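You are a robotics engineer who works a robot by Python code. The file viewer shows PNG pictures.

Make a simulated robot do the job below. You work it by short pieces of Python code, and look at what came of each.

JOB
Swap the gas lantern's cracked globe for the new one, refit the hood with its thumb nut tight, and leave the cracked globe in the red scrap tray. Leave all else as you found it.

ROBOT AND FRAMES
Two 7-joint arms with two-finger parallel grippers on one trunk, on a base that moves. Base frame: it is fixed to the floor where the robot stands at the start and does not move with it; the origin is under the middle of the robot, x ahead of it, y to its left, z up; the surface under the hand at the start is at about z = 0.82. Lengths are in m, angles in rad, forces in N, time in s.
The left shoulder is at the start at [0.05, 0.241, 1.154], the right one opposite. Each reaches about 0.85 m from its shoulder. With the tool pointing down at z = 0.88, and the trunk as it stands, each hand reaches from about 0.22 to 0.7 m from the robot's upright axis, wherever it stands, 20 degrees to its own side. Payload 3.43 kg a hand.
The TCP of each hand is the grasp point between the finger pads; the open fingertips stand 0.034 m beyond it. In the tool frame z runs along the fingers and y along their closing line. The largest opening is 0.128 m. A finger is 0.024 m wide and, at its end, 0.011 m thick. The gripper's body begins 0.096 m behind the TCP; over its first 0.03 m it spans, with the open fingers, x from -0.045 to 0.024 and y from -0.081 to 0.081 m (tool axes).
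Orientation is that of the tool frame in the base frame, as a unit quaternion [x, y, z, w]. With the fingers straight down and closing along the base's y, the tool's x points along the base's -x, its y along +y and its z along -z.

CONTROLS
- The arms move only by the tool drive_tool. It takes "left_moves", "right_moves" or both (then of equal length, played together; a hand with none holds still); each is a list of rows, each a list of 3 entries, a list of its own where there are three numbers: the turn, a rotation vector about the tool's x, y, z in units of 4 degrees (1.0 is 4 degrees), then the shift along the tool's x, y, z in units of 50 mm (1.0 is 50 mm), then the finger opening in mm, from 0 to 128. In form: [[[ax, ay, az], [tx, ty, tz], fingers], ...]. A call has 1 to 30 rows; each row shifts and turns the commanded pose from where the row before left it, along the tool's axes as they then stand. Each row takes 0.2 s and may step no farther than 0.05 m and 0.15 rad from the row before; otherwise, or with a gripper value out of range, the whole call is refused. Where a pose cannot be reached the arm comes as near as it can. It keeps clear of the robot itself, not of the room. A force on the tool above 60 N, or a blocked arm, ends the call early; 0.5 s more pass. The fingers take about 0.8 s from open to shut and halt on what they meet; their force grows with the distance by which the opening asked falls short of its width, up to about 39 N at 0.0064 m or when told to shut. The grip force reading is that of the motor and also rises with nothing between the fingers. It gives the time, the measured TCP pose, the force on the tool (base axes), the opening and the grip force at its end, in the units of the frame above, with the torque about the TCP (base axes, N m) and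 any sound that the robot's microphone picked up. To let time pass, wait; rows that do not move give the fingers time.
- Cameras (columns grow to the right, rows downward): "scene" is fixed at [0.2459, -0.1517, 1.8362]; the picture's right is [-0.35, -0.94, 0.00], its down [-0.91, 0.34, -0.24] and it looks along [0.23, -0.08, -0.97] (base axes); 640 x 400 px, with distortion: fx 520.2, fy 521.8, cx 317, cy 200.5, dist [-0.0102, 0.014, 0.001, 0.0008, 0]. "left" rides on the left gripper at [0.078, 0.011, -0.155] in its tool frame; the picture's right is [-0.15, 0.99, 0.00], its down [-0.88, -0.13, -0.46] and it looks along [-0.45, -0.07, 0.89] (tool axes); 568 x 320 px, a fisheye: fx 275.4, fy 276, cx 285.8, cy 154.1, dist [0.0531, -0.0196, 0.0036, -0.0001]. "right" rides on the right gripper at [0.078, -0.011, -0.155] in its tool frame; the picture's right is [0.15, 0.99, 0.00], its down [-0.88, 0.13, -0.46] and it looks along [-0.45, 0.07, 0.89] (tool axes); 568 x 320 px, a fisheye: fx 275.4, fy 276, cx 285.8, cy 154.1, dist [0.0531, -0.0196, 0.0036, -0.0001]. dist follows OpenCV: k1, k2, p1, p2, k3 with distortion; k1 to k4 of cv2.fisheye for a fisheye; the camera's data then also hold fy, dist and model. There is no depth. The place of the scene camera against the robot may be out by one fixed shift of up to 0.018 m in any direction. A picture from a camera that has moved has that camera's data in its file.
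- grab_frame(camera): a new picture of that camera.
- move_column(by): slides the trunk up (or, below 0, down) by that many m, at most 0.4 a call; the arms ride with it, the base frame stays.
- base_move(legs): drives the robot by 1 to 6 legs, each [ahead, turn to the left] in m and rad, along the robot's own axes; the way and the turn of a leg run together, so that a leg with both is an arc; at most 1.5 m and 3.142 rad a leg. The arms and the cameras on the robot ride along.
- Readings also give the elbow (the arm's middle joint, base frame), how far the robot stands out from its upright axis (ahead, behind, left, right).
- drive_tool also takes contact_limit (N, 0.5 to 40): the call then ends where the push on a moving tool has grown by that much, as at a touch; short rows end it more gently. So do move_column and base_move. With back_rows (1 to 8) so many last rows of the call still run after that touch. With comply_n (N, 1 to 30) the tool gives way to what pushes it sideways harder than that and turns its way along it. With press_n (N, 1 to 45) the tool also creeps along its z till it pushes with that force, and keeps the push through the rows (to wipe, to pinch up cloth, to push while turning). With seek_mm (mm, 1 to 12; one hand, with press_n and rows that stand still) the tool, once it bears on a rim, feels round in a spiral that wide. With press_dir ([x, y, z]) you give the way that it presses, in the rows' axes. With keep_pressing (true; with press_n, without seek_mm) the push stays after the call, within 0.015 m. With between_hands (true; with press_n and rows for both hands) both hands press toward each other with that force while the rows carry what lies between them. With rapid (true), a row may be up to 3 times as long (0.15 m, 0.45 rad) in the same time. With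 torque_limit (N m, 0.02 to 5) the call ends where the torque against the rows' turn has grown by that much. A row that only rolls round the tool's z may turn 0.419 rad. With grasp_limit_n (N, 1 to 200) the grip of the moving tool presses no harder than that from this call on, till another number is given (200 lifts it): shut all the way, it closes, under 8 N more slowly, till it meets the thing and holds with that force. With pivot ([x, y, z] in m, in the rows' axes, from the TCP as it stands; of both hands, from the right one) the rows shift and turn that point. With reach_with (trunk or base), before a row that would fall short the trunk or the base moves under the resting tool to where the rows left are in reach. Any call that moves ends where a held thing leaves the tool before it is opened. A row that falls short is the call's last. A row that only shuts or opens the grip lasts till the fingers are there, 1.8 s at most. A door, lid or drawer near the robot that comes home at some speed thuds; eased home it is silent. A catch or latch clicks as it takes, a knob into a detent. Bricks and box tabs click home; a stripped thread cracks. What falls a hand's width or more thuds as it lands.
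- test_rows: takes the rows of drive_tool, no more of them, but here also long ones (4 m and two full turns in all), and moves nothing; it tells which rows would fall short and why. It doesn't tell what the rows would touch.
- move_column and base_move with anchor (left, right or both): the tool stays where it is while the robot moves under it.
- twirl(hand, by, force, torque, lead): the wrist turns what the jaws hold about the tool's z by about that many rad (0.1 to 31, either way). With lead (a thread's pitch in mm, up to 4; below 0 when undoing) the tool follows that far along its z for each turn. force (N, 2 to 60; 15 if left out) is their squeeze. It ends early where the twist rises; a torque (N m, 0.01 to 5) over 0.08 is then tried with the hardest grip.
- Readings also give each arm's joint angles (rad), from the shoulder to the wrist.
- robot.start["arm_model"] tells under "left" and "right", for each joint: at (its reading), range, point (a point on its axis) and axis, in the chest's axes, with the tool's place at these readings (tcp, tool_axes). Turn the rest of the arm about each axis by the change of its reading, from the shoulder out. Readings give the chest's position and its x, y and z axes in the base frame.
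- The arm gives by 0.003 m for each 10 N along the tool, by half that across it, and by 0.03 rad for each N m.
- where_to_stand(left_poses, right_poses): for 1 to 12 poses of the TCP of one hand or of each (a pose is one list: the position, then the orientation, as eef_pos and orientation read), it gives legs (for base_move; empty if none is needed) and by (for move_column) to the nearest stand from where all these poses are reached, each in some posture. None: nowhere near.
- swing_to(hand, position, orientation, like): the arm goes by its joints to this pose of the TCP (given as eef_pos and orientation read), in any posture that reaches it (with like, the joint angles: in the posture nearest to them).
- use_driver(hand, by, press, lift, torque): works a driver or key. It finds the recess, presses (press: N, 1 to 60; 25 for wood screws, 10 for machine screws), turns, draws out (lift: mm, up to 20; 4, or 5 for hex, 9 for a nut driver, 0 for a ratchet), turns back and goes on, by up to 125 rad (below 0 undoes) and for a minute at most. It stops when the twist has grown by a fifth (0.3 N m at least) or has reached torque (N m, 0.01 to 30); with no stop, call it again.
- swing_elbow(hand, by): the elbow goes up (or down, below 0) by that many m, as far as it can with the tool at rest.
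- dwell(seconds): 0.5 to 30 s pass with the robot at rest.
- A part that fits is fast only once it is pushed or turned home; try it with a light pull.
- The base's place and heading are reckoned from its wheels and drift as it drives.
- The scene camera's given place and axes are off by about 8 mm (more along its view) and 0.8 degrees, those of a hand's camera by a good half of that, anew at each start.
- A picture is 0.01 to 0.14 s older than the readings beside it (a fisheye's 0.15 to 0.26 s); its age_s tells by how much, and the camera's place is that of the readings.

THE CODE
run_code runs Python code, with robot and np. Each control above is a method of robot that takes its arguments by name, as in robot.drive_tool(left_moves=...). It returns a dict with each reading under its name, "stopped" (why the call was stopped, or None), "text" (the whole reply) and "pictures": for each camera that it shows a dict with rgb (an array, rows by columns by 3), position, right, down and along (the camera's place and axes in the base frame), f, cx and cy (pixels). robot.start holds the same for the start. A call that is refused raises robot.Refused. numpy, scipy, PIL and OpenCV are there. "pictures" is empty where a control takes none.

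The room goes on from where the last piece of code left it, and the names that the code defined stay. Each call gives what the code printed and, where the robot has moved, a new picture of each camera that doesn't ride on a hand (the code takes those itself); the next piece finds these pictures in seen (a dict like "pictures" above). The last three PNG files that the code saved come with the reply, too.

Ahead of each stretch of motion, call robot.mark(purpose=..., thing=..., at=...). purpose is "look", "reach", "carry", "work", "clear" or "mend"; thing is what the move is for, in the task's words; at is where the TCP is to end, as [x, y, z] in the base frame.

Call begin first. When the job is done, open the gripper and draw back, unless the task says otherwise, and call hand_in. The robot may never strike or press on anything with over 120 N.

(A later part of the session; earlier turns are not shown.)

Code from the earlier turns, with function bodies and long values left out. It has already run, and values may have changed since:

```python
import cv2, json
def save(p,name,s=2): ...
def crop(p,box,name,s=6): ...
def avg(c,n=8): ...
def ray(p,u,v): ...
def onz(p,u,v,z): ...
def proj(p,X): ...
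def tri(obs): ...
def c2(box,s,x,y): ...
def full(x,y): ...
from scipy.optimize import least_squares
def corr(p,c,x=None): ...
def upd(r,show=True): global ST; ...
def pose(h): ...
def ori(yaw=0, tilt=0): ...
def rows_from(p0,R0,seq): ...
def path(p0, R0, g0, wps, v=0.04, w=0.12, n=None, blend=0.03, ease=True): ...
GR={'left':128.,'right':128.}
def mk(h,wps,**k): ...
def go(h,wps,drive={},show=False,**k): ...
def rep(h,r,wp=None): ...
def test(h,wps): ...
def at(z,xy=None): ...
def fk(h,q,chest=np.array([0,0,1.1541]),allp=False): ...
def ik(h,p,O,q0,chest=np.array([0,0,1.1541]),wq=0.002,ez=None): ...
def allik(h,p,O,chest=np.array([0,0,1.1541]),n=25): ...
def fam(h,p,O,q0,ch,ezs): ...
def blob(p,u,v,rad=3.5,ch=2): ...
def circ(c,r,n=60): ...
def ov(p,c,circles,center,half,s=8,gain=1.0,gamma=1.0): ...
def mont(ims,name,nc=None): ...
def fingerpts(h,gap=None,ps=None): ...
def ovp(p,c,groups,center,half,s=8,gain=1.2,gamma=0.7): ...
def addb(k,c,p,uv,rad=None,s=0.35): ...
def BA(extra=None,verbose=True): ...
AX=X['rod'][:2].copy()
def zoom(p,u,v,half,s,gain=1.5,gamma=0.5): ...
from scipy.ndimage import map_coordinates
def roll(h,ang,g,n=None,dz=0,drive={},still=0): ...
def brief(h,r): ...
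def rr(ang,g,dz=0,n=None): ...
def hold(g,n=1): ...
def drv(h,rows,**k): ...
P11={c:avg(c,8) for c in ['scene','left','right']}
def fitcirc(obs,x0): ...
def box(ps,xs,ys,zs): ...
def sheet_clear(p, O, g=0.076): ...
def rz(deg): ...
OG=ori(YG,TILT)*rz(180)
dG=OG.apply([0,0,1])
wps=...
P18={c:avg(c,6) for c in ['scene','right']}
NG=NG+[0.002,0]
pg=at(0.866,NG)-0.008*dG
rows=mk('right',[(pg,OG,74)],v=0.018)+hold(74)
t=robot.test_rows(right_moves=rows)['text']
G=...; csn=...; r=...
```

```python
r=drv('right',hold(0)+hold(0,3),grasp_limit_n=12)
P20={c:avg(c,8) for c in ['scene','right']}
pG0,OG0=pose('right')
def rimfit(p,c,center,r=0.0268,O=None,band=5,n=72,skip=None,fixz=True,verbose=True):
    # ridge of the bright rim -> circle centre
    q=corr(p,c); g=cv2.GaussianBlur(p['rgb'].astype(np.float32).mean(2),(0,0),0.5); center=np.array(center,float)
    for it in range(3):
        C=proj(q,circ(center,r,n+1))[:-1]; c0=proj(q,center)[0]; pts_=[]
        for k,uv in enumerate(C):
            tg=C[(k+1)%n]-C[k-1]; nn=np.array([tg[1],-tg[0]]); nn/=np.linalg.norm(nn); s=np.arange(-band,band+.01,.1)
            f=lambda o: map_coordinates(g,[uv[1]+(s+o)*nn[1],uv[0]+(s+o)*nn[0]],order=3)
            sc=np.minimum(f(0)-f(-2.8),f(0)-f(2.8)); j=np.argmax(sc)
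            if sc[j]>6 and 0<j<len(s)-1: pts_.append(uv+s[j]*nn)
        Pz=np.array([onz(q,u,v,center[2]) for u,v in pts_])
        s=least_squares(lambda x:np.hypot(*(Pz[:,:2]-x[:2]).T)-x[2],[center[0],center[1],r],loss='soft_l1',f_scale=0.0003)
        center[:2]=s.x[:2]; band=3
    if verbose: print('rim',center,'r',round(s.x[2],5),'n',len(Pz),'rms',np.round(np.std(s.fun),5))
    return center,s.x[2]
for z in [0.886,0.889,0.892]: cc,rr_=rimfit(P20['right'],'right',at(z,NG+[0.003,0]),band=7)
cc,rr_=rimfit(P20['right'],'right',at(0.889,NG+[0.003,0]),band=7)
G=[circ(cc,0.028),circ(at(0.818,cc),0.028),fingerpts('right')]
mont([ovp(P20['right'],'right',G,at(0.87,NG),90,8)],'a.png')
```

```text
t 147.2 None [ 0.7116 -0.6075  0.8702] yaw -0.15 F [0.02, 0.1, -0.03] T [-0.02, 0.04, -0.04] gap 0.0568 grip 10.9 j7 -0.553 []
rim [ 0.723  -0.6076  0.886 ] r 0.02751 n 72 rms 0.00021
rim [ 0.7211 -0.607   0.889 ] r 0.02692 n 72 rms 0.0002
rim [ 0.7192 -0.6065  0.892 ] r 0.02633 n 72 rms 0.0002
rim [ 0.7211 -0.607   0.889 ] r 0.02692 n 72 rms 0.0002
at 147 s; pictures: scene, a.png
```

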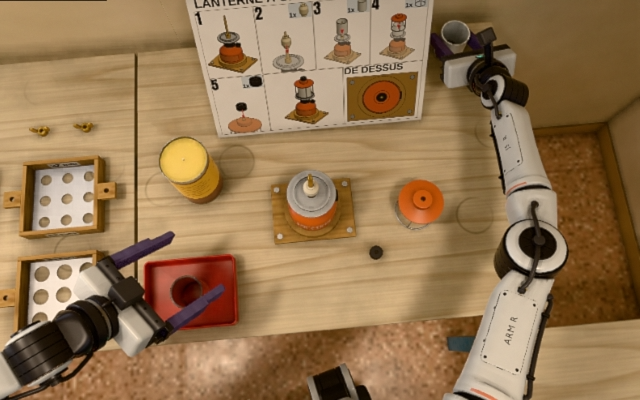

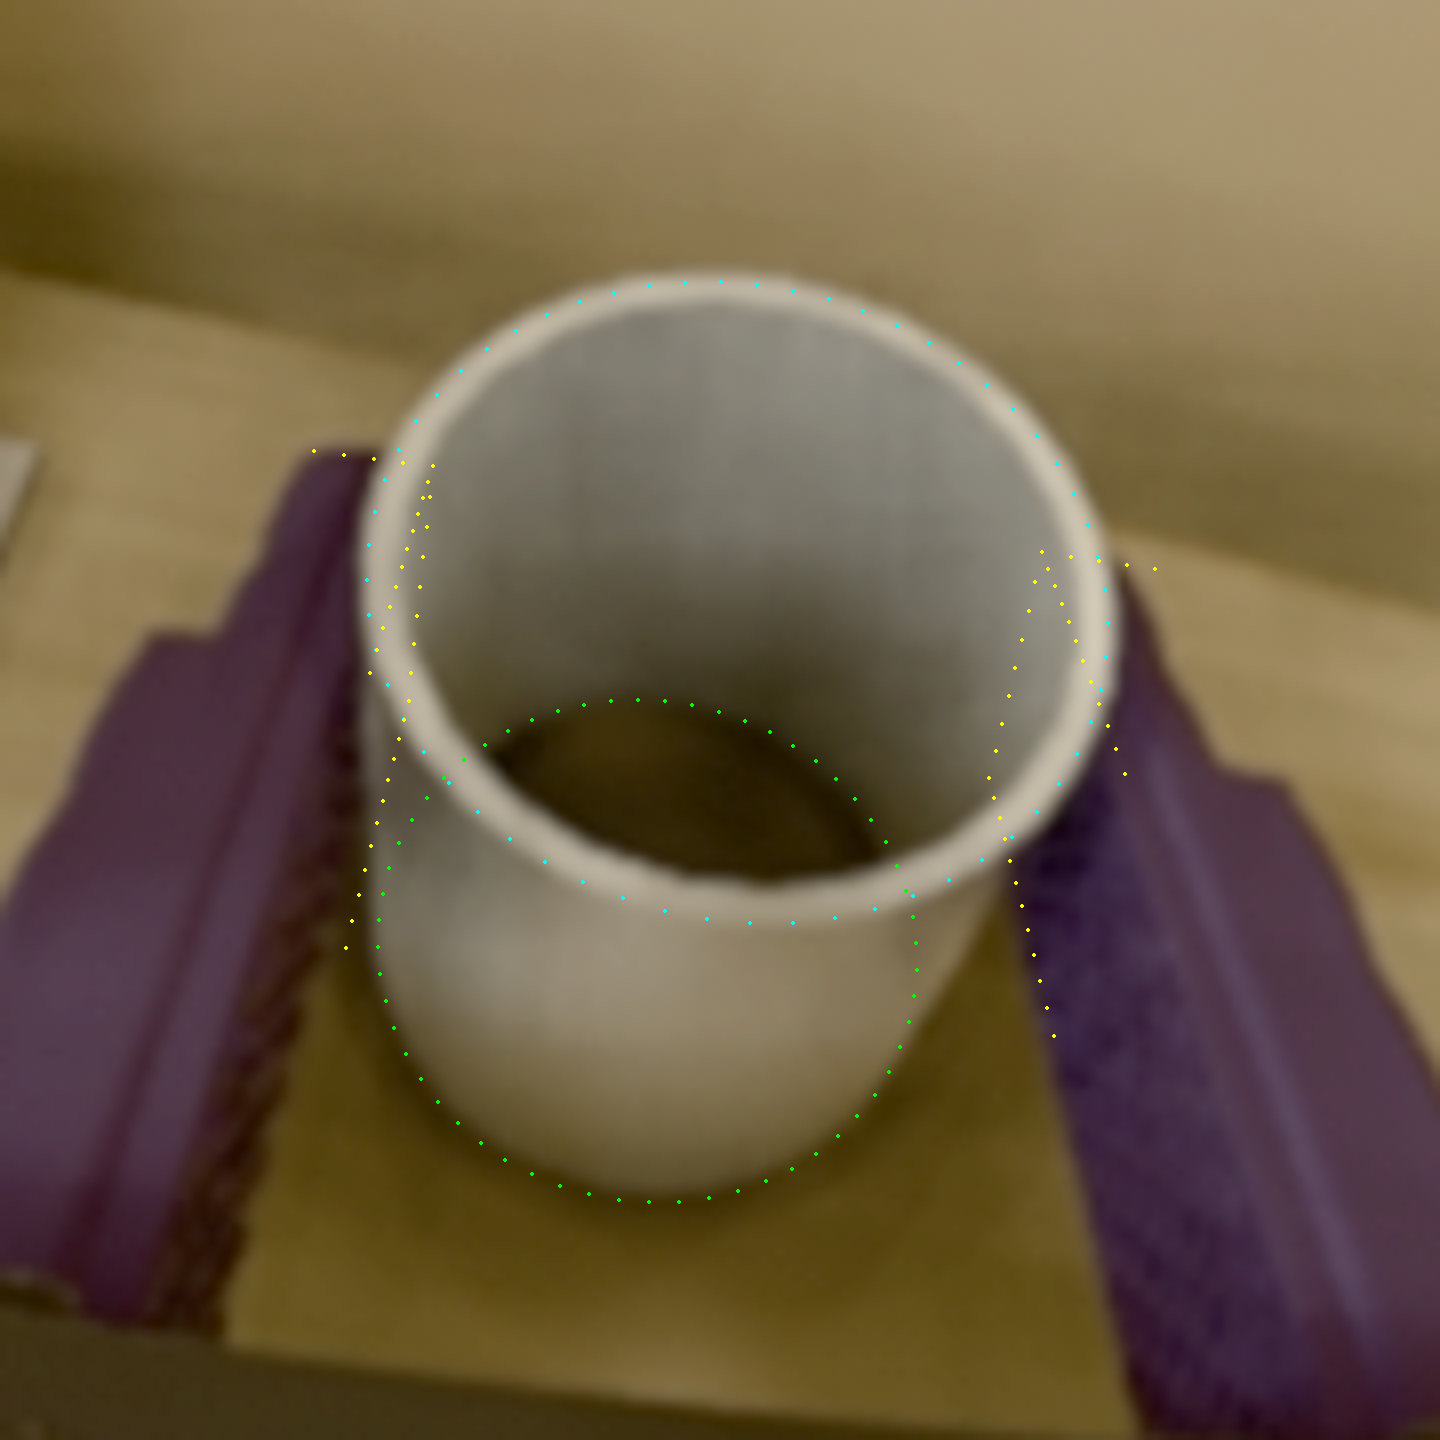

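```python
bG=OG0.inv().apply(at(0.818,cc)-pG0); tG=OG0.inv().apply(cc-pG0); print(bG,tG)
OP=rz(30)*OG0
def gp(zb,xy=None,O=None): O=O or OP; return at(zb,xy)-O.apply(bG)
U=np.array([0,0,0.05])
wps=[(pG0+U+[-0.11,0.005,0.035],OG0,0),(gp(1.06,[0.53,-0.47],rz(12)*OG0),rz(12)*OG0,0),(gp(1.085,AX-[0,0.07],rz(26)*OG0),rz(26)*OG0,0),(gp(1.075),OP,0)]
seq=path(pG0+U,OG0,0,wps,v=0.033,blend=0.035)
print(len(seq),[float(sheet_clear(p,O,0.057).min()) for p,O,g in seq])
for p,O,g in seq: print(p+O.apply(bG))
print(robot.test_rows(right_moves=rows_from(pG0+U,OG0,seq+[(gp(0.948),OP,0)]))['text'])
```

```text
[-0.0373 -0.0015  0.0377] [ 0.0207 -0.0019 -0.0032]
20 [0.044, 0.047, 0.05, 0.048, 0.048, 0.058, 0.078, 0.1, 0.122, 0.142, 0.157, 0.17, 0.184, 0.198, 0.211, 0.225, 0.237, 0.245, 0.249, 0.251]
[ 0.7047 -0.6063  0.8732]
[ 0.6749 -0.6049  0.8827]
[ 0.645  -0.6036  0.8922]
[ 0.62   -0.5977  0.9051]
[ 0.6018 -0.5851  0.9228]
[ 0.5896 -0.5669  0.9448]
[ 0.578  -0.548   0.9672]
[ 0.5664 -0.5292  0.9896]
[ 0.5548 -0.5103  1.0121]
[ 0.5432 -0.4914  1.0345]
[ 0.5327 -0.4695  1.0522]
[ 0.5239 -0.4432  1.0629]
[ 0.5164 -0.413   1.0677]
[ 0.5091 -0.3825  1.0719]
[ 0.5018 -0.3519  1.076 ]
[ 0.4945 -0.3213  1.0802]
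[ 0.4889 -0.2906  1.0822]
[ 0.4862 -0.2596  1.0809]
[ 0.4859 -0.2284  1.0768]
[ 0.4859 -0.2158  1.075 ]
every row is in reach
at 147 s; pictures: scene
```

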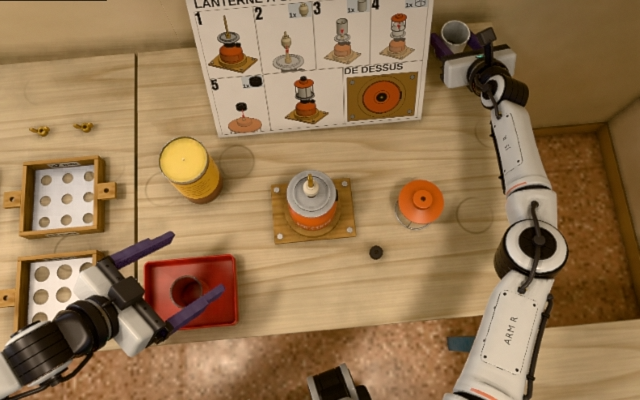

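```python
robot.mark(purpose='carry',thing='new globe',at=list(gp(0.948)))
r=upd(robot.move_column(by=0.05),False); rep('right',r)
rows=mk('right',wps,v=0.033,blend=0.035)+hold(0)
r=upd(robot.drive_tool(right_moves=rows),False); rep('right',r,wps[-1])
P21={c:avg(c,8) for c in ['scene','right','left']}
def globepts(h='right'):
    p,O=pose(h); ax=O.apply(tG-bG); ax/=np.linalg.norm(ax)
    return [circ(p+O.apply(tG),0.0269),circ(p+O.apply(bG),0.0284)]
seat=[circ(at(1.053),0.002,12),circ(at(0.954),0.0295),circ(at(0.949),0.042)]
mont([ovp(P21['right'],'right',globepts()+seat,at(1.06),110,4),ovp(P21['left'],'left',globepts()+seat,at(1.03),88,5)],'a.png')
```

```text
right t 148.4 stop None pos [ 0.7113 -0.6071  0.918 ] F [-0.1, 0.5, -1.0] T [0.02, -0.01, 0.02] gap 0.0568 grip 10.8 
   q [1.26, 0.86, -1.559, 0.529, -0.997, 0.377, -0.565] elbow [0.2548, -0.4623, 1.1395] chest [0.0002, 0.0002, 1.2039] 
right t 152.8 stop None pos [ 0.4793 -0.2194  1.1294] F [-0.3, 0.8, -0.6] T [0.03, -0.04, 0.01] gap 0.0568 grip 11.5 
   q [1.925, 1.346, -1.709, 2.386, -2.035, 0.937, 0.866] elbow [0.1366, -0.539, 1.236] chest [-0.0, 0.0003, 1.2087] ('err mm', array([1.4, 1.6, 2.2]), 'deg', array([-0.32,  0.34, -0.03]))
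   > right joints allow a turn about the tool's z of: [2.094, -3.84]
at 153 s; pictures: scene, a.png
```

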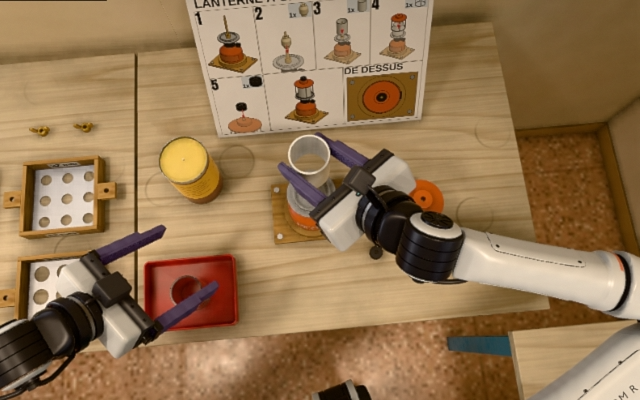

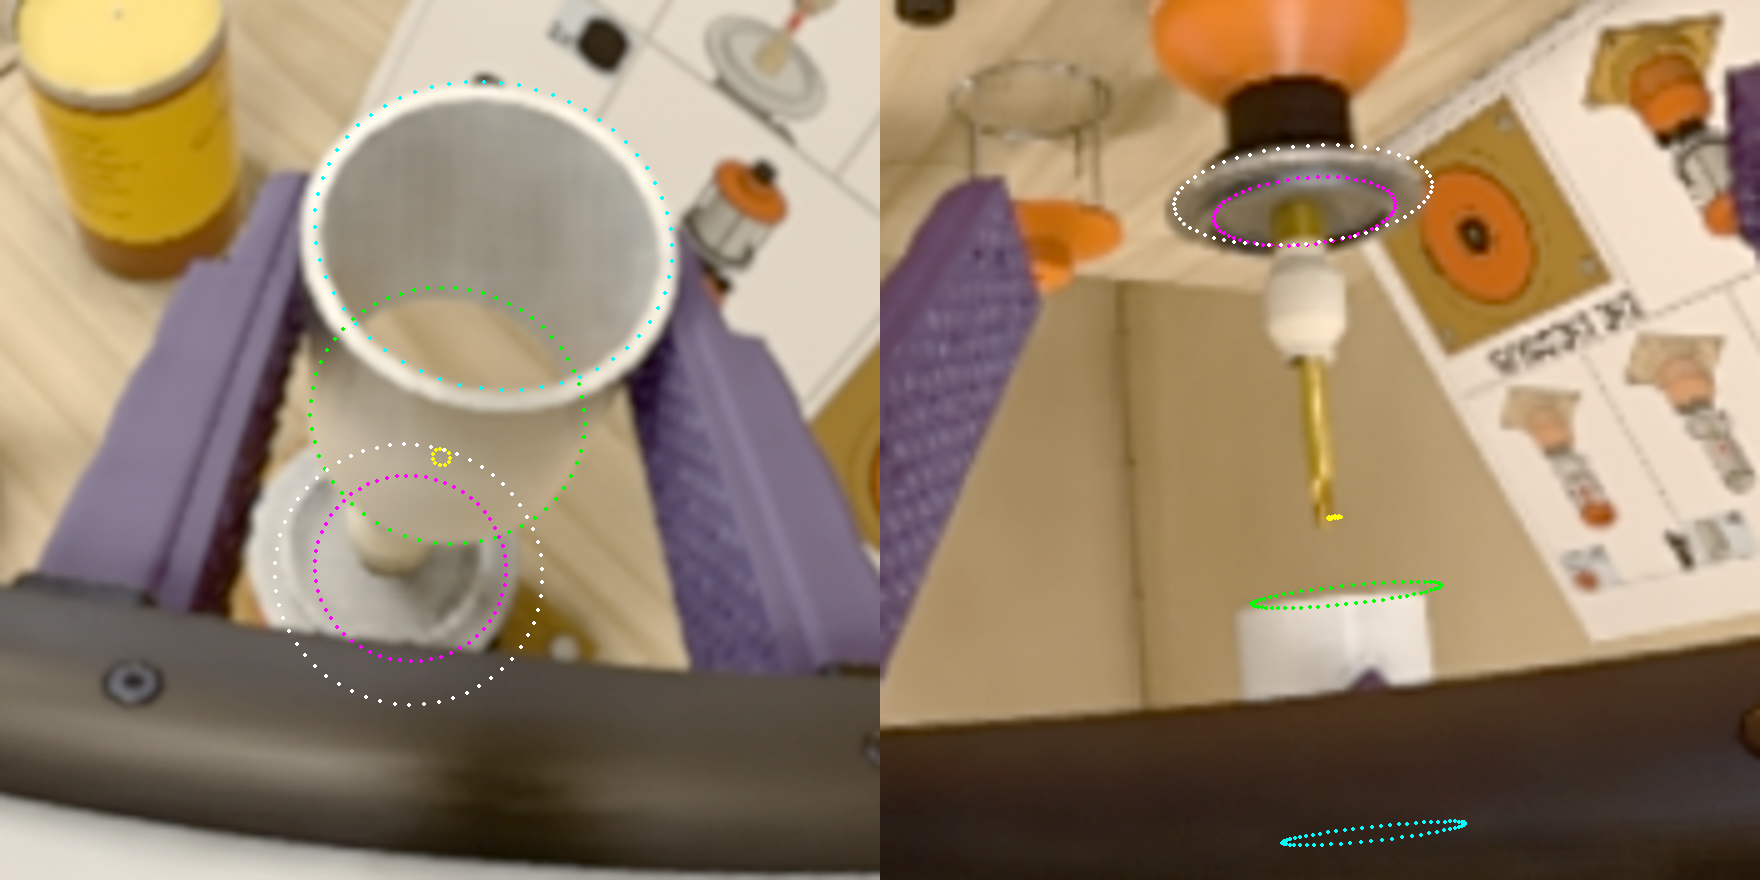

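```python
rows=mk('right',[(gp(1.015),OP,0)],v=0.015)+hold(0,3)
r=upd(robot.drive_tool(right_moves=rows),False); rep('right',r,(gp(1.015),OP))
P22={c:avg(c,8) for c in ['scene','right','left']}
mont([ovp(P22['right'],'right',globepts()+seat,at(1.02),90,5),ovp(P22['left'],'left',globepts()+seat,at(1.01),64,7)],'a.png')
mont([ovp(P22['scene'],'scene',globepts()+seat,at(1.01),45,10),ovp(P22['right'],'right',[],at(1.02),90,5,1.0,1.0)],'b.png')
p,O=pose('right'); print(p+O.apply(tG),p+O.apply(bG))
c1,_=rimfit(P22['right'],'right',p+O.apply(tG))
c2_,_=rimfit(P22['scene'],'scene',p+O.apply(tG),band=3)
```

```text
right t 154.6 stop None pos [ 0.4773 -0.2216  1.0666] F [-0.2, 1.1, -0.9] T [-0.03, 0.01, 0.01] gap 0.0568 grip 10.9 
   q [1.74, 1.377, -1.782, 2.416, -2.334, 0.819, 0.983] elbow [0.1291, -0.5434, 1.2189] chest [0.0001, 0.0003, 1.2087] ('err mm', array([-0.6, -0.6, -0.6]), 'deg', array([ 0.07, -0.36, -0.03]))
   > right joints allow a turn about the tool's z of: [2.094, -4.189]
[ 0.4852 -0.2165  1.0855] [ 0.4856 -0.2164  1.0145]
rim [ 0.4855 -0.2158  1.0855] r 0.02684 n 72 rms 0.00022
rim [ 0.4837 -0.2189  1.0855] r 0.0273 n 72 rms 0.00014
at 155 s; pictures: scene, a.png, b.png
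```

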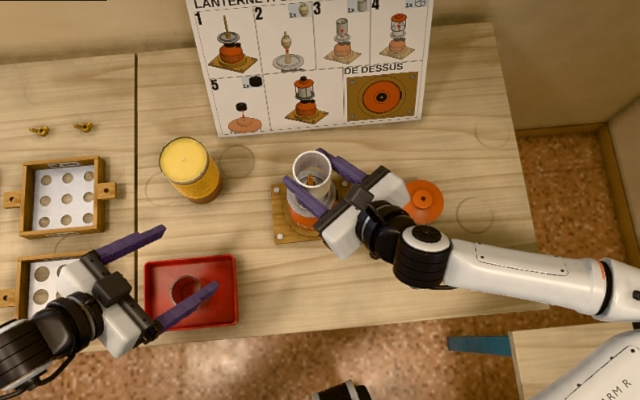

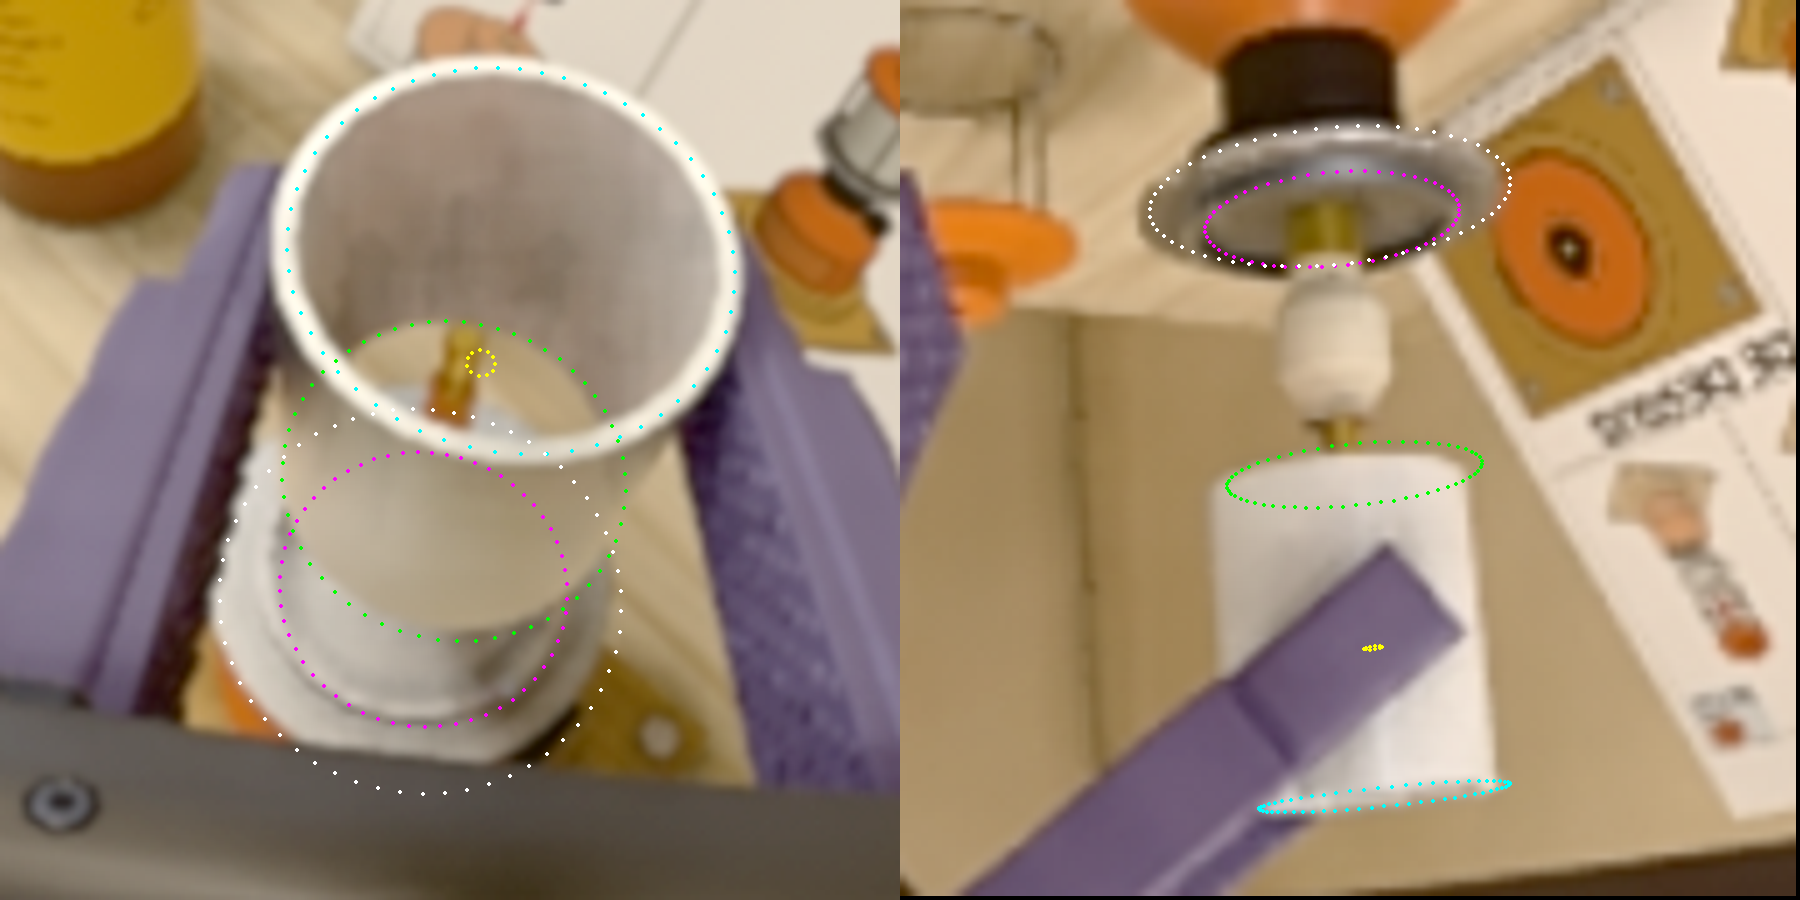

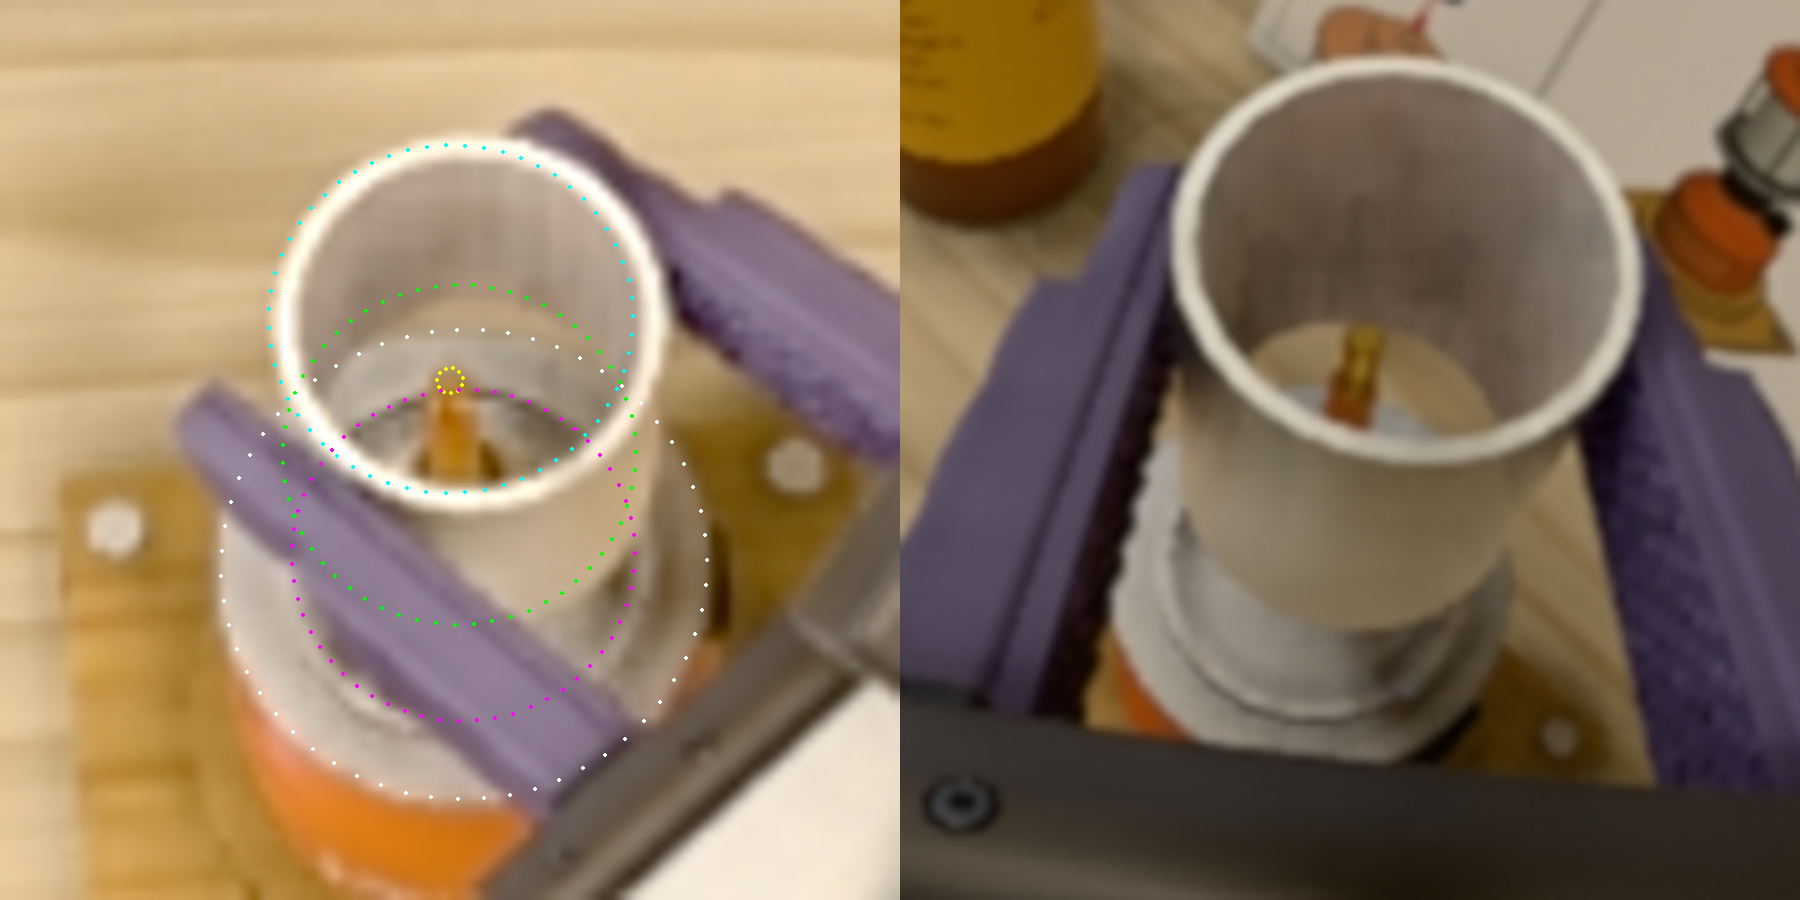

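```python
p,O=pose('right')
tgt=p+[0.0,0.0034,-0.053]
rows=mk('right',[(p+[0,0.003,-0.012],OP,0),(tgt,OP,0)],v=0.008,blend=0.005)+hold(0,3)
r=upd(robot.drive_tool(right_moves=rows),False); rep('right',r,(tgt,OP))
P23={c:avg(c,10) for c in ['scene','right','left']}
mont([ovp(P23['right'],'right',[],at(0.985),75,6,1.1,0.9),ovp(P23['left'],'left',[],at(0.98),45,10,1.1,0.9)],'a.png')
mont([ovp(P23['scene'],'scene',seat,at(0.99),36,12,1.0,1.0),ovp(P23['right'],'right',globepts()+seat,at(0.985),72,6,1.1,0.9)],'b.png')
p,O=pose('right'); print(p+O.apply(tG),p+O.apply(bG))
c1,_=rimfit(P23['right'],'right',p+O.apply(tG)-[0,0,0.003])
c2_,_=rimfit(P23['scene'],'scene',p+O.apply(tG)-[0,0,0.003],band=3)
```

```text
right t 156.9 stop None pos [ 0.4779 -0.2189  1.0129] F [0.6, 0.3, -0.7] T [0.02, 0.02, 0.0] gap 0.0568 grip 11.2 
   q [1.574, 1.349, -1.826, 2.389, -2.59, 0.75, 1.117] elbow [0.1373, -0.5373, 1.2032] chest [0.0001, 0.0003, 1.2087] ('err mm', array([ 0.6, -0.7, -0.7]), 'deg', array([ 0.25,  0.09, -0.03]))
   > right joints allow a turn about the tool's z of: [1.92, -4.363]
[ 0.4859 -0.2138  1.0317] [ 0.4858 -0.2135  0.9607]
rim [ 0.4882 -0.2124  1.0287] r 0.02769 n 72 rms 0.0002
rim [ 0.4847 -0.2171  1.0287] r 0.02744 n 72 rms 0.00017
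at 157 s; pictures: scene, a.png, b.png
```

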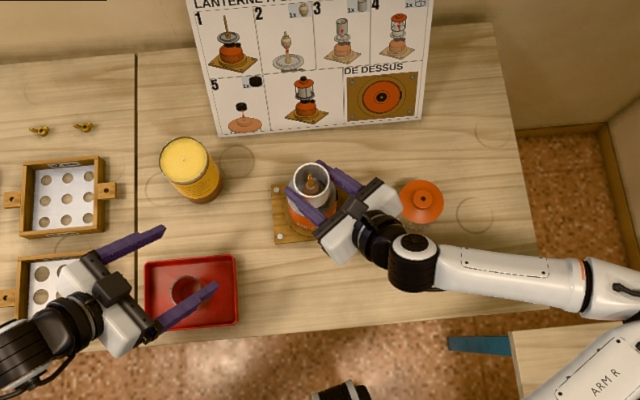

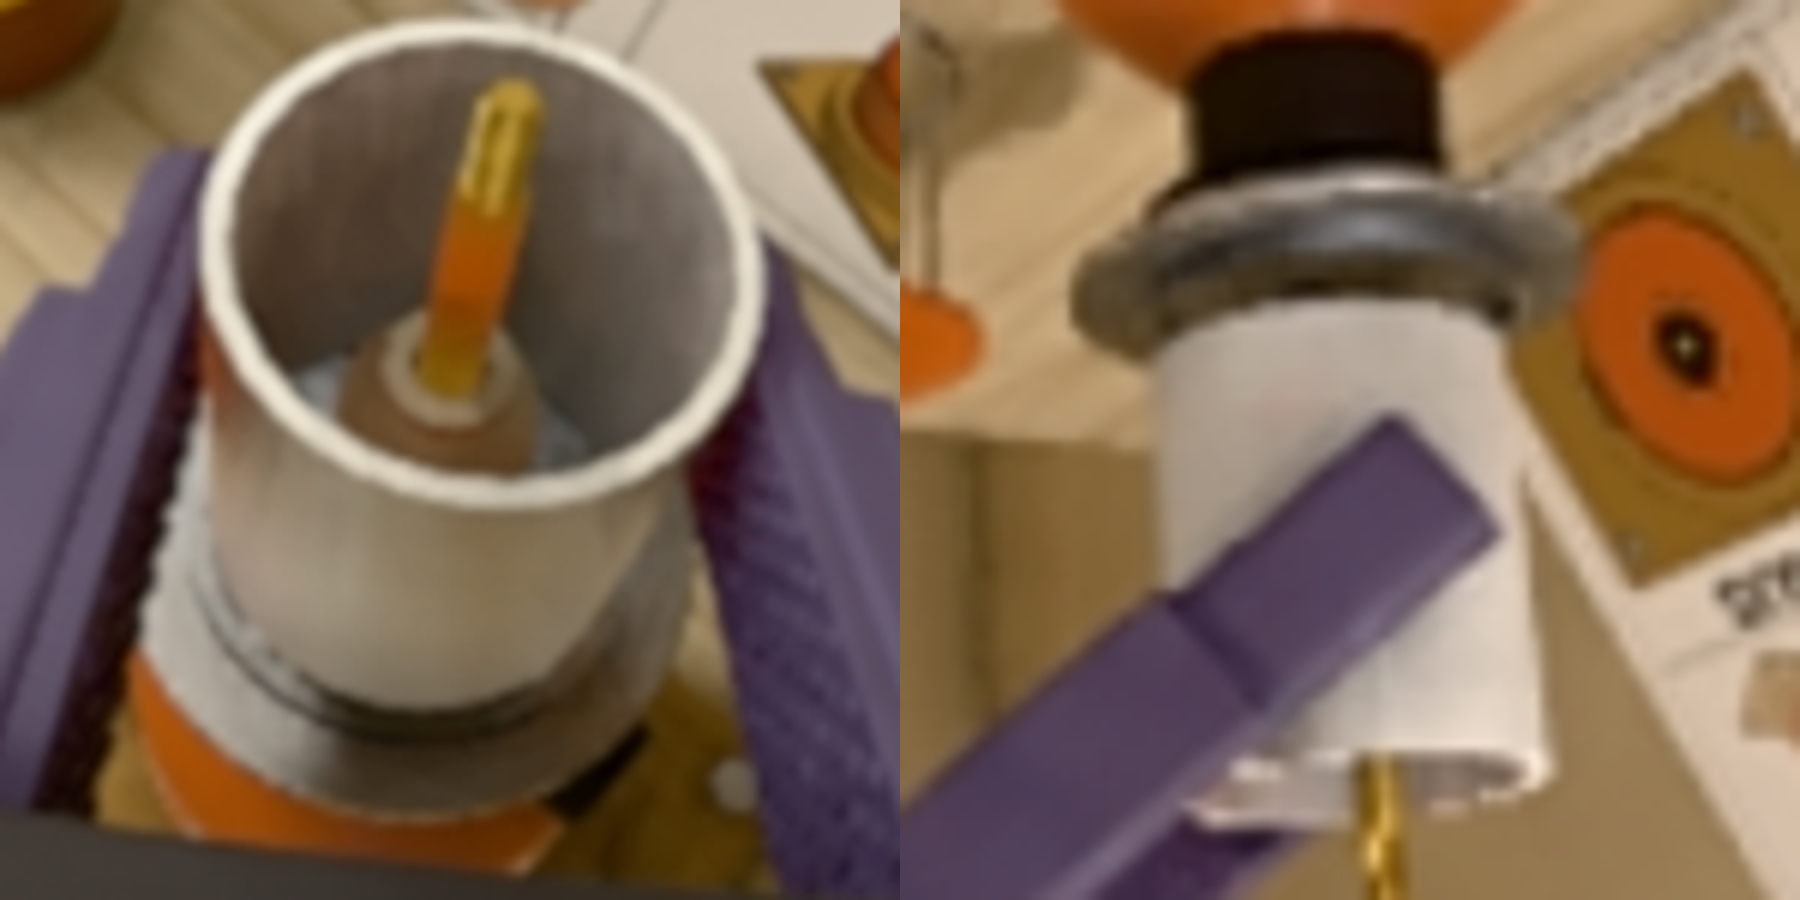

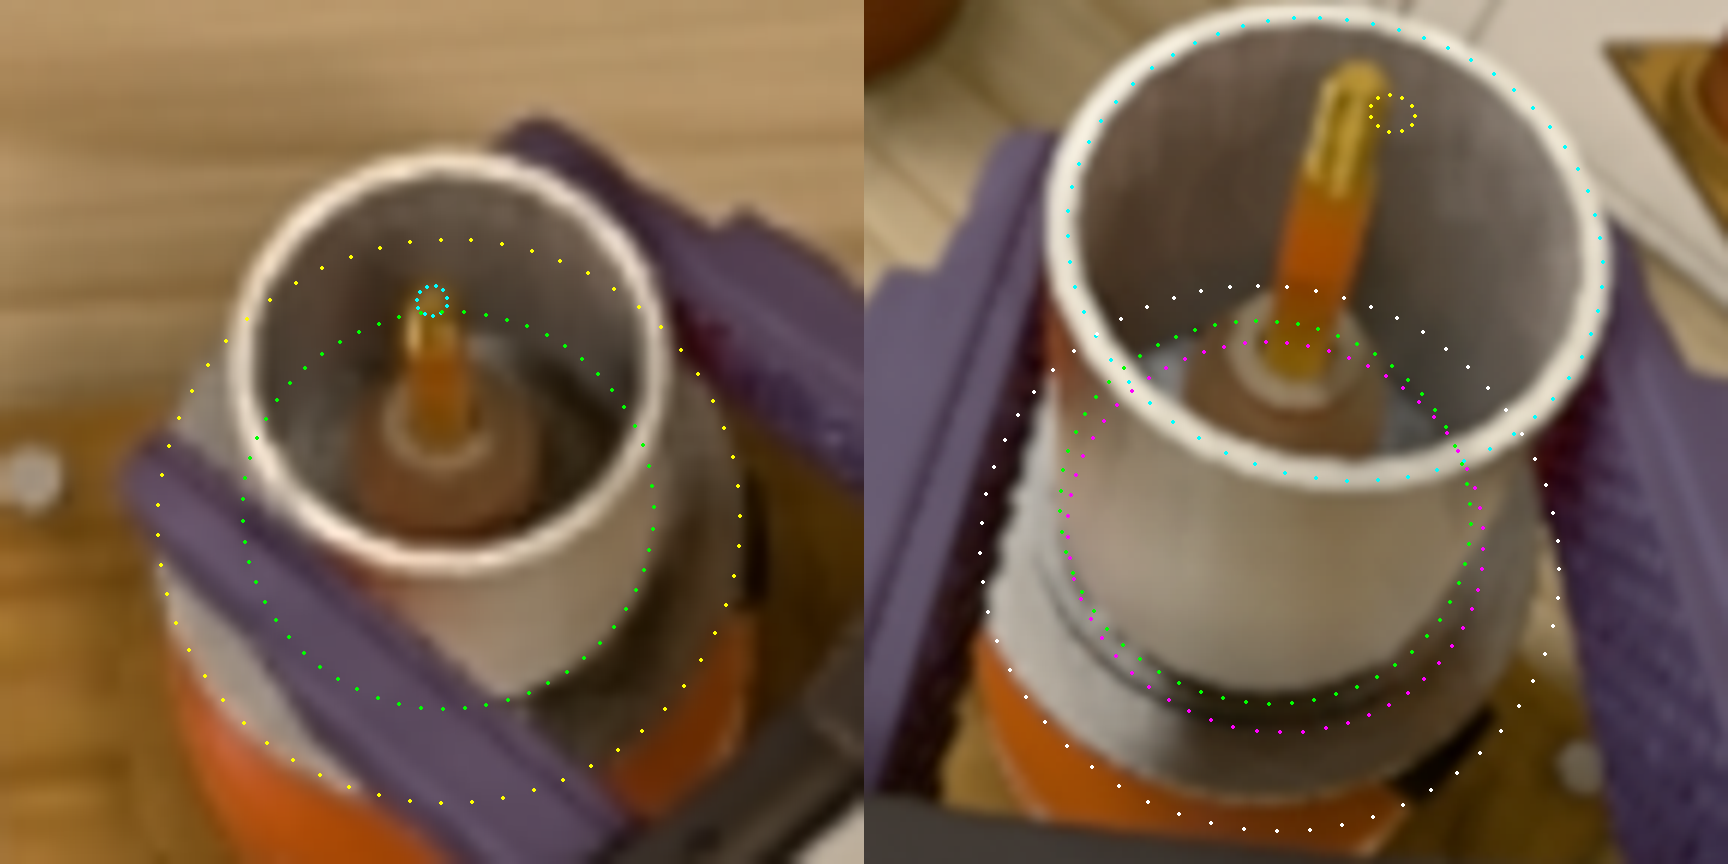

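```python
p,O=pose('right')
tgt=np.array([p[0]-0.0002,p[1]+0.0008,0.9955])
r=go('right',[(np.r_[tgt[:2],p[2]-0.003],OP,0),(tgt,OP,0)],v=0.002,blend=0.001,ease=False,drive=dict(contact_limit=2.5))
P24={c:avg(c,10) for c in ['scene','right','left']}
mont([ovp(P24['right'],'right',[],at(0.985),75,6,1.1,0.9),ovp(P24['left'],'left',[],at(0.98),45,10,1.1,0.9)],'a.png')
p,O=pose('right'); print(p+O.apply(tG),p+O.apply(bG))
c2_,_=rimfit(P24['scene'],'scene',p+O.apply(tG)-[0,0,0.003],band=3)
```

```text
right t 158.7 stop stopped in row 6 (right hand): the force on the tool changed by as much as was asked; the commanded pose now lies on the row's line, as far along as the tool got pos [ 0.4777 -0.2182  1.0065] F [0.2, 0.1, 0.7] T [-0.02, -0.01, -0.02] gap 0.0568 grip 10.7 
   q [1.536, 1.337, -1.829, 2.384, -2.649, 0.75, 1.147] elbow [0.1398, -0.5373, 1.2029] chest [-0.0008, -0.0003, 1.2112] ('err mm', array([ 0. , -0.1, 11. ]), 'deg', array([-0.23,  0.1 ,  0.12]))
   > right joints allow a turn about the tool's z of: [1.92, -4.363]
   > stopped in row 6 (right hand): the force on the tool changed by as much as was asked; the commanded pose now lies on the row's line, as far along as the tool got
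[ 0.4857 -0.2129  1.0253] [ 0.4856 -0.2132  0.9543]
rim [ 0.4838 -0.2158  1.0223] r 0.02751 n 72 rms 0.00017
at 159 s; pictures: scene, a.png
```

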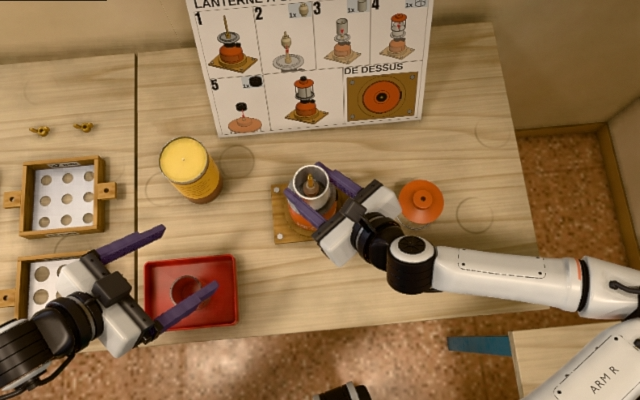

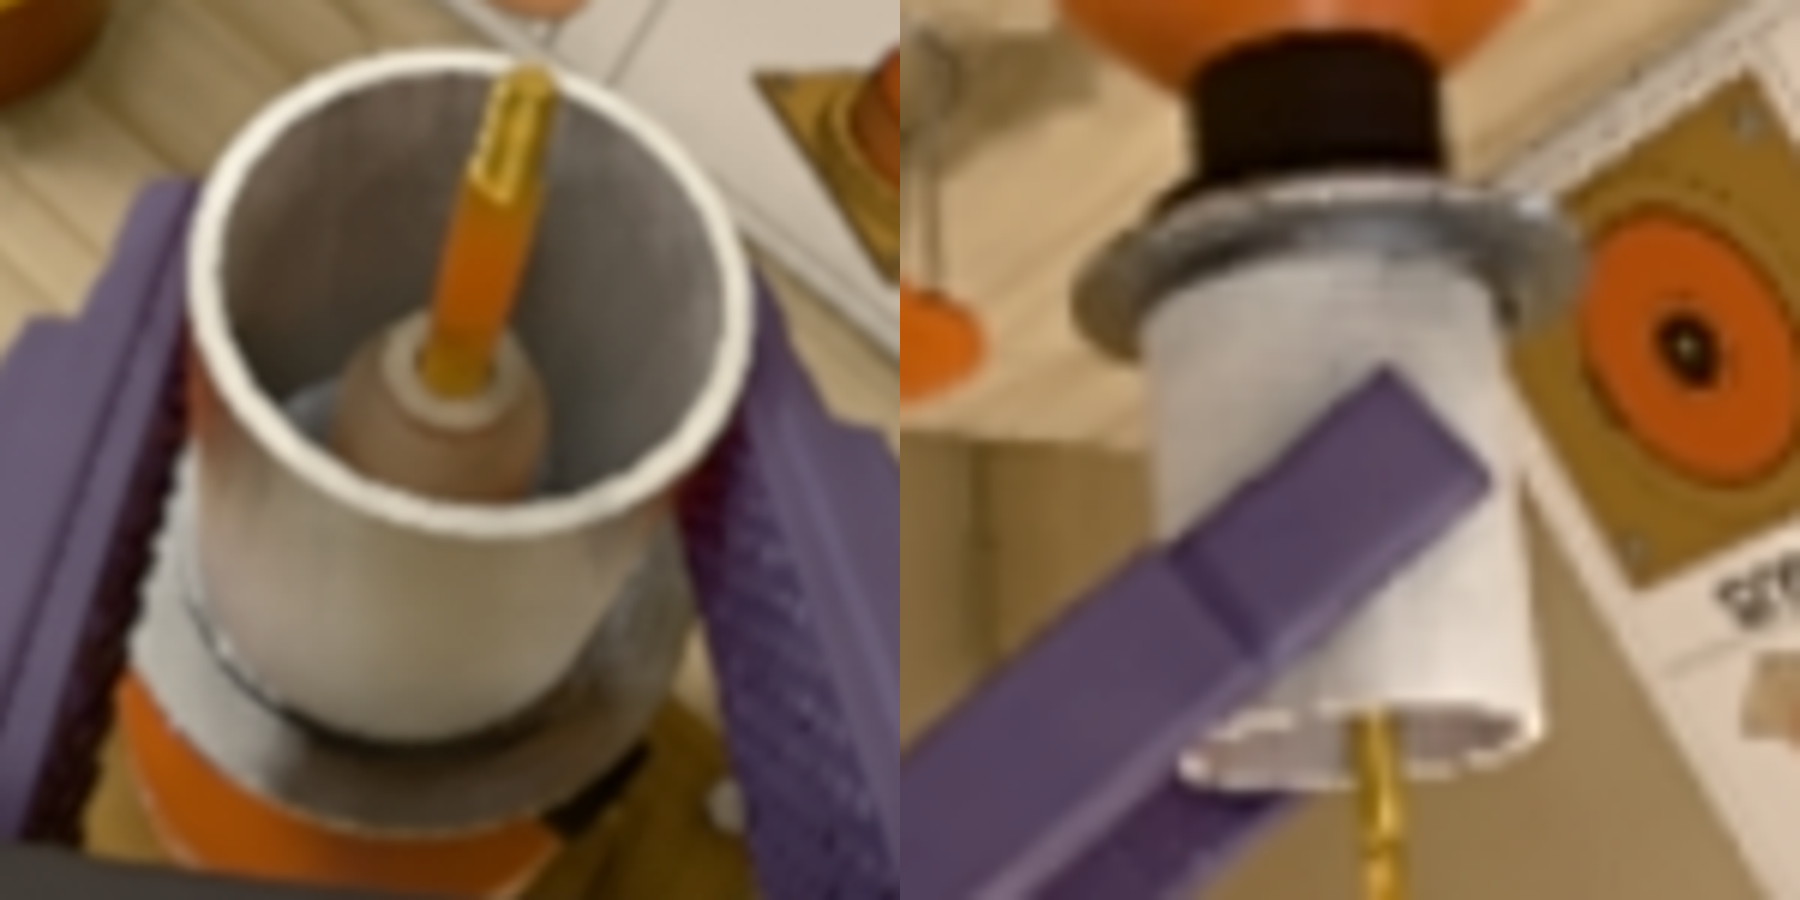

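```python
p,O=pose('right')
t1=p+[0.0021,0.0003,0.0005]
r=go('right',[(t1,O,0),(np.r_[t1[:2],0.9955],O,0)],v=0.002,blend=0.0003,ease=False,drive=dict(contact_limit=3))
P25={c:avg(c,10) for c in ['scene','right','left']}
mont([ovp(P25['right'],'right',[],at(0.985),75,6,1.1,0.9),ovp(P25['left'],'left',[],at(0.98),45,10,1.1,0.9)],'a.png')
p,O=pose('right'); print(p+O.apply(tG),p+O.apply(bG))
c2_,_=rimfit(P25['scene'],'scene',p+O.apply(tG)-[0,0,0.003],band=3)
```

```text
right t 160.5 stop stopped in row 7 (right hand): the force on the tool changed by as much as was asked; the commanded pose now lies on the row's line, as far along as the tool got pos [ 0.48   -0.2185  1.0014] F [0.1, 0.7, 0.4] T [0.05, -0.04, 0.01] gap 0.0568 grip 10.9 
   q [1.517, 1.33, -1.826, 2.37, -2.67, 0.742, 1.155] elbow [0.1419, -0.5366, 1.2028] chest [-0.0009, -0.0003, 1.2111] ('err mm', array([ 0.2, -0.6,  5.9]), 'deg', array([-0.1 , -0.02, -0.05]))
   > right joints allow a turn about the tool's z of: [1.92, -4.538]
   > stopped in row 7 (right hand): the force on the tool changed by as much as was asked; the commanded pose now lies on the row's line, as far along as the tool got
[ 0.488  -0.2132  1.0202] [ 0.4879 -0.2136  0.9492]
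rim [ 0.4867 -0.2164  1.0172] r 0.02749 n 72 rms 0.00016
at 161 s; pictures: scene, a.png
```

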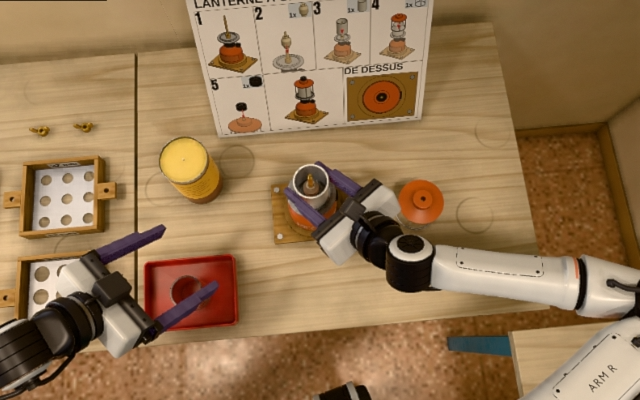

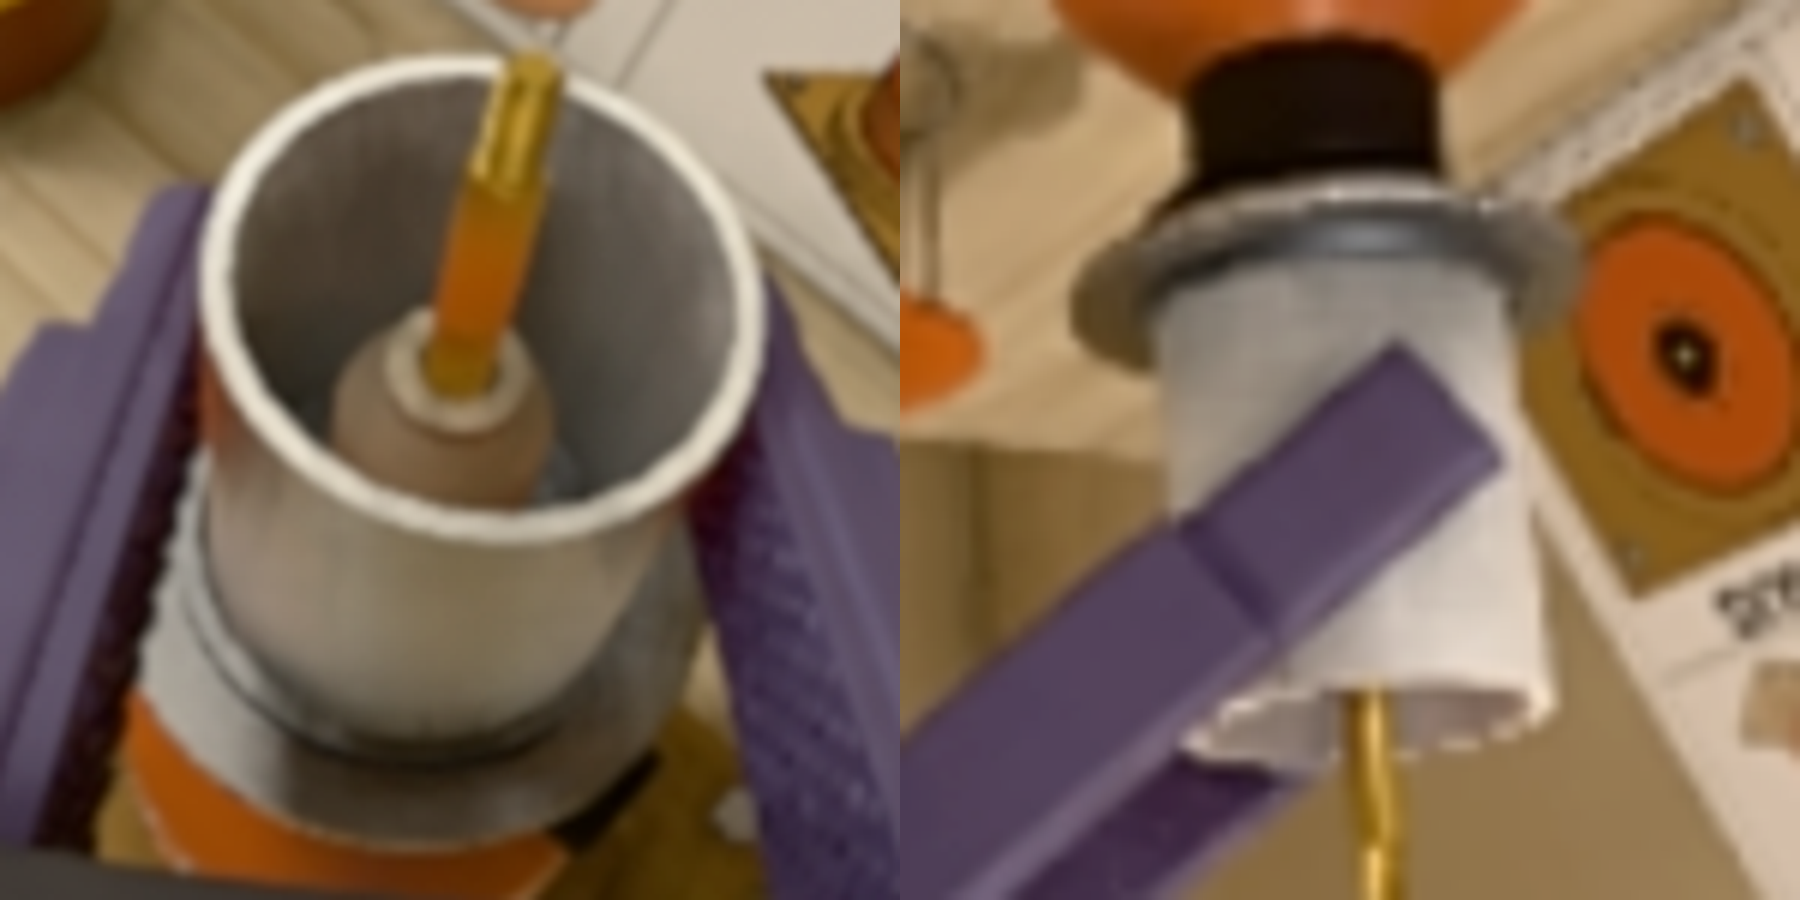

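```python
p,O=pose('right'); d=O.apply([0,0,1])
OH=ori(20,0)*rz(180)
HG=np.array([0.4195,-0.4055,0.9314])
wps=[(p-0.085*d,O,82),(np.array([0.40,-0.34,1.04]),ori(20,22)*rz(180),64),(HG+[0,0,0.06],OH,52),(HG+[0,0,0.028],OH,52)]
GR['right']=80
rows=mk('right',wps,v=0.03,w=0.12,blend=0.02)+hold(52,2)
t=robot.test_rows(right_moves=rows)['text']; print(t,len(rows))
if 'every row' in t:
    robot.mark(purpose='clear',thing='new globe',at=list(p-0.085*d))
    r=drv('right',hold(80))
    robot.mark(purpose='reach',thing='hood',at=list(HG))
    r=upd(robot.drive_tool(right_moves=rows),False); GR['right']=52; rep('right',r,wps[-1])
    P26={c:avg(c,8) for c in ['scene','right','left']}
    dzh=0.9314-1.0653+0.0015
    csh=[(at(1.040+dzh,HG),0.0165),(at(1.027+dzh,HG),0.0165),(at(1.019+dzh,HG),0.042),(at(1.040+dzh,HG),0.004)]
    mont([ov(P26['right'],'right',csh,at(0.9,HG),64,7,1.2,0.7),ovp(P26['left'],'left',[],at(0.99),45,10,1.1,0.9)],'a.png')
    mont([ovp(P26['scene'],'scene',[],at(0.99),36,11,1.0,1.0),ovp(P11['scene'],'scene',[],at(0.99),36,11,1.0,1.0)],'b.png')
    rimfit(P26['scene'],'scene',at(1.017),band=3)
```

```text
right hand would fall short: row 3, 4 (row 3: joint 4 at its end (1 is at the shoulder); short by 0.019 m and 0.0 rad; another posture of the arm reaches the last pose; with reach_with the robot looks for a place from which the rows are in reach) 16
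at 161 s; pictures: scene
```

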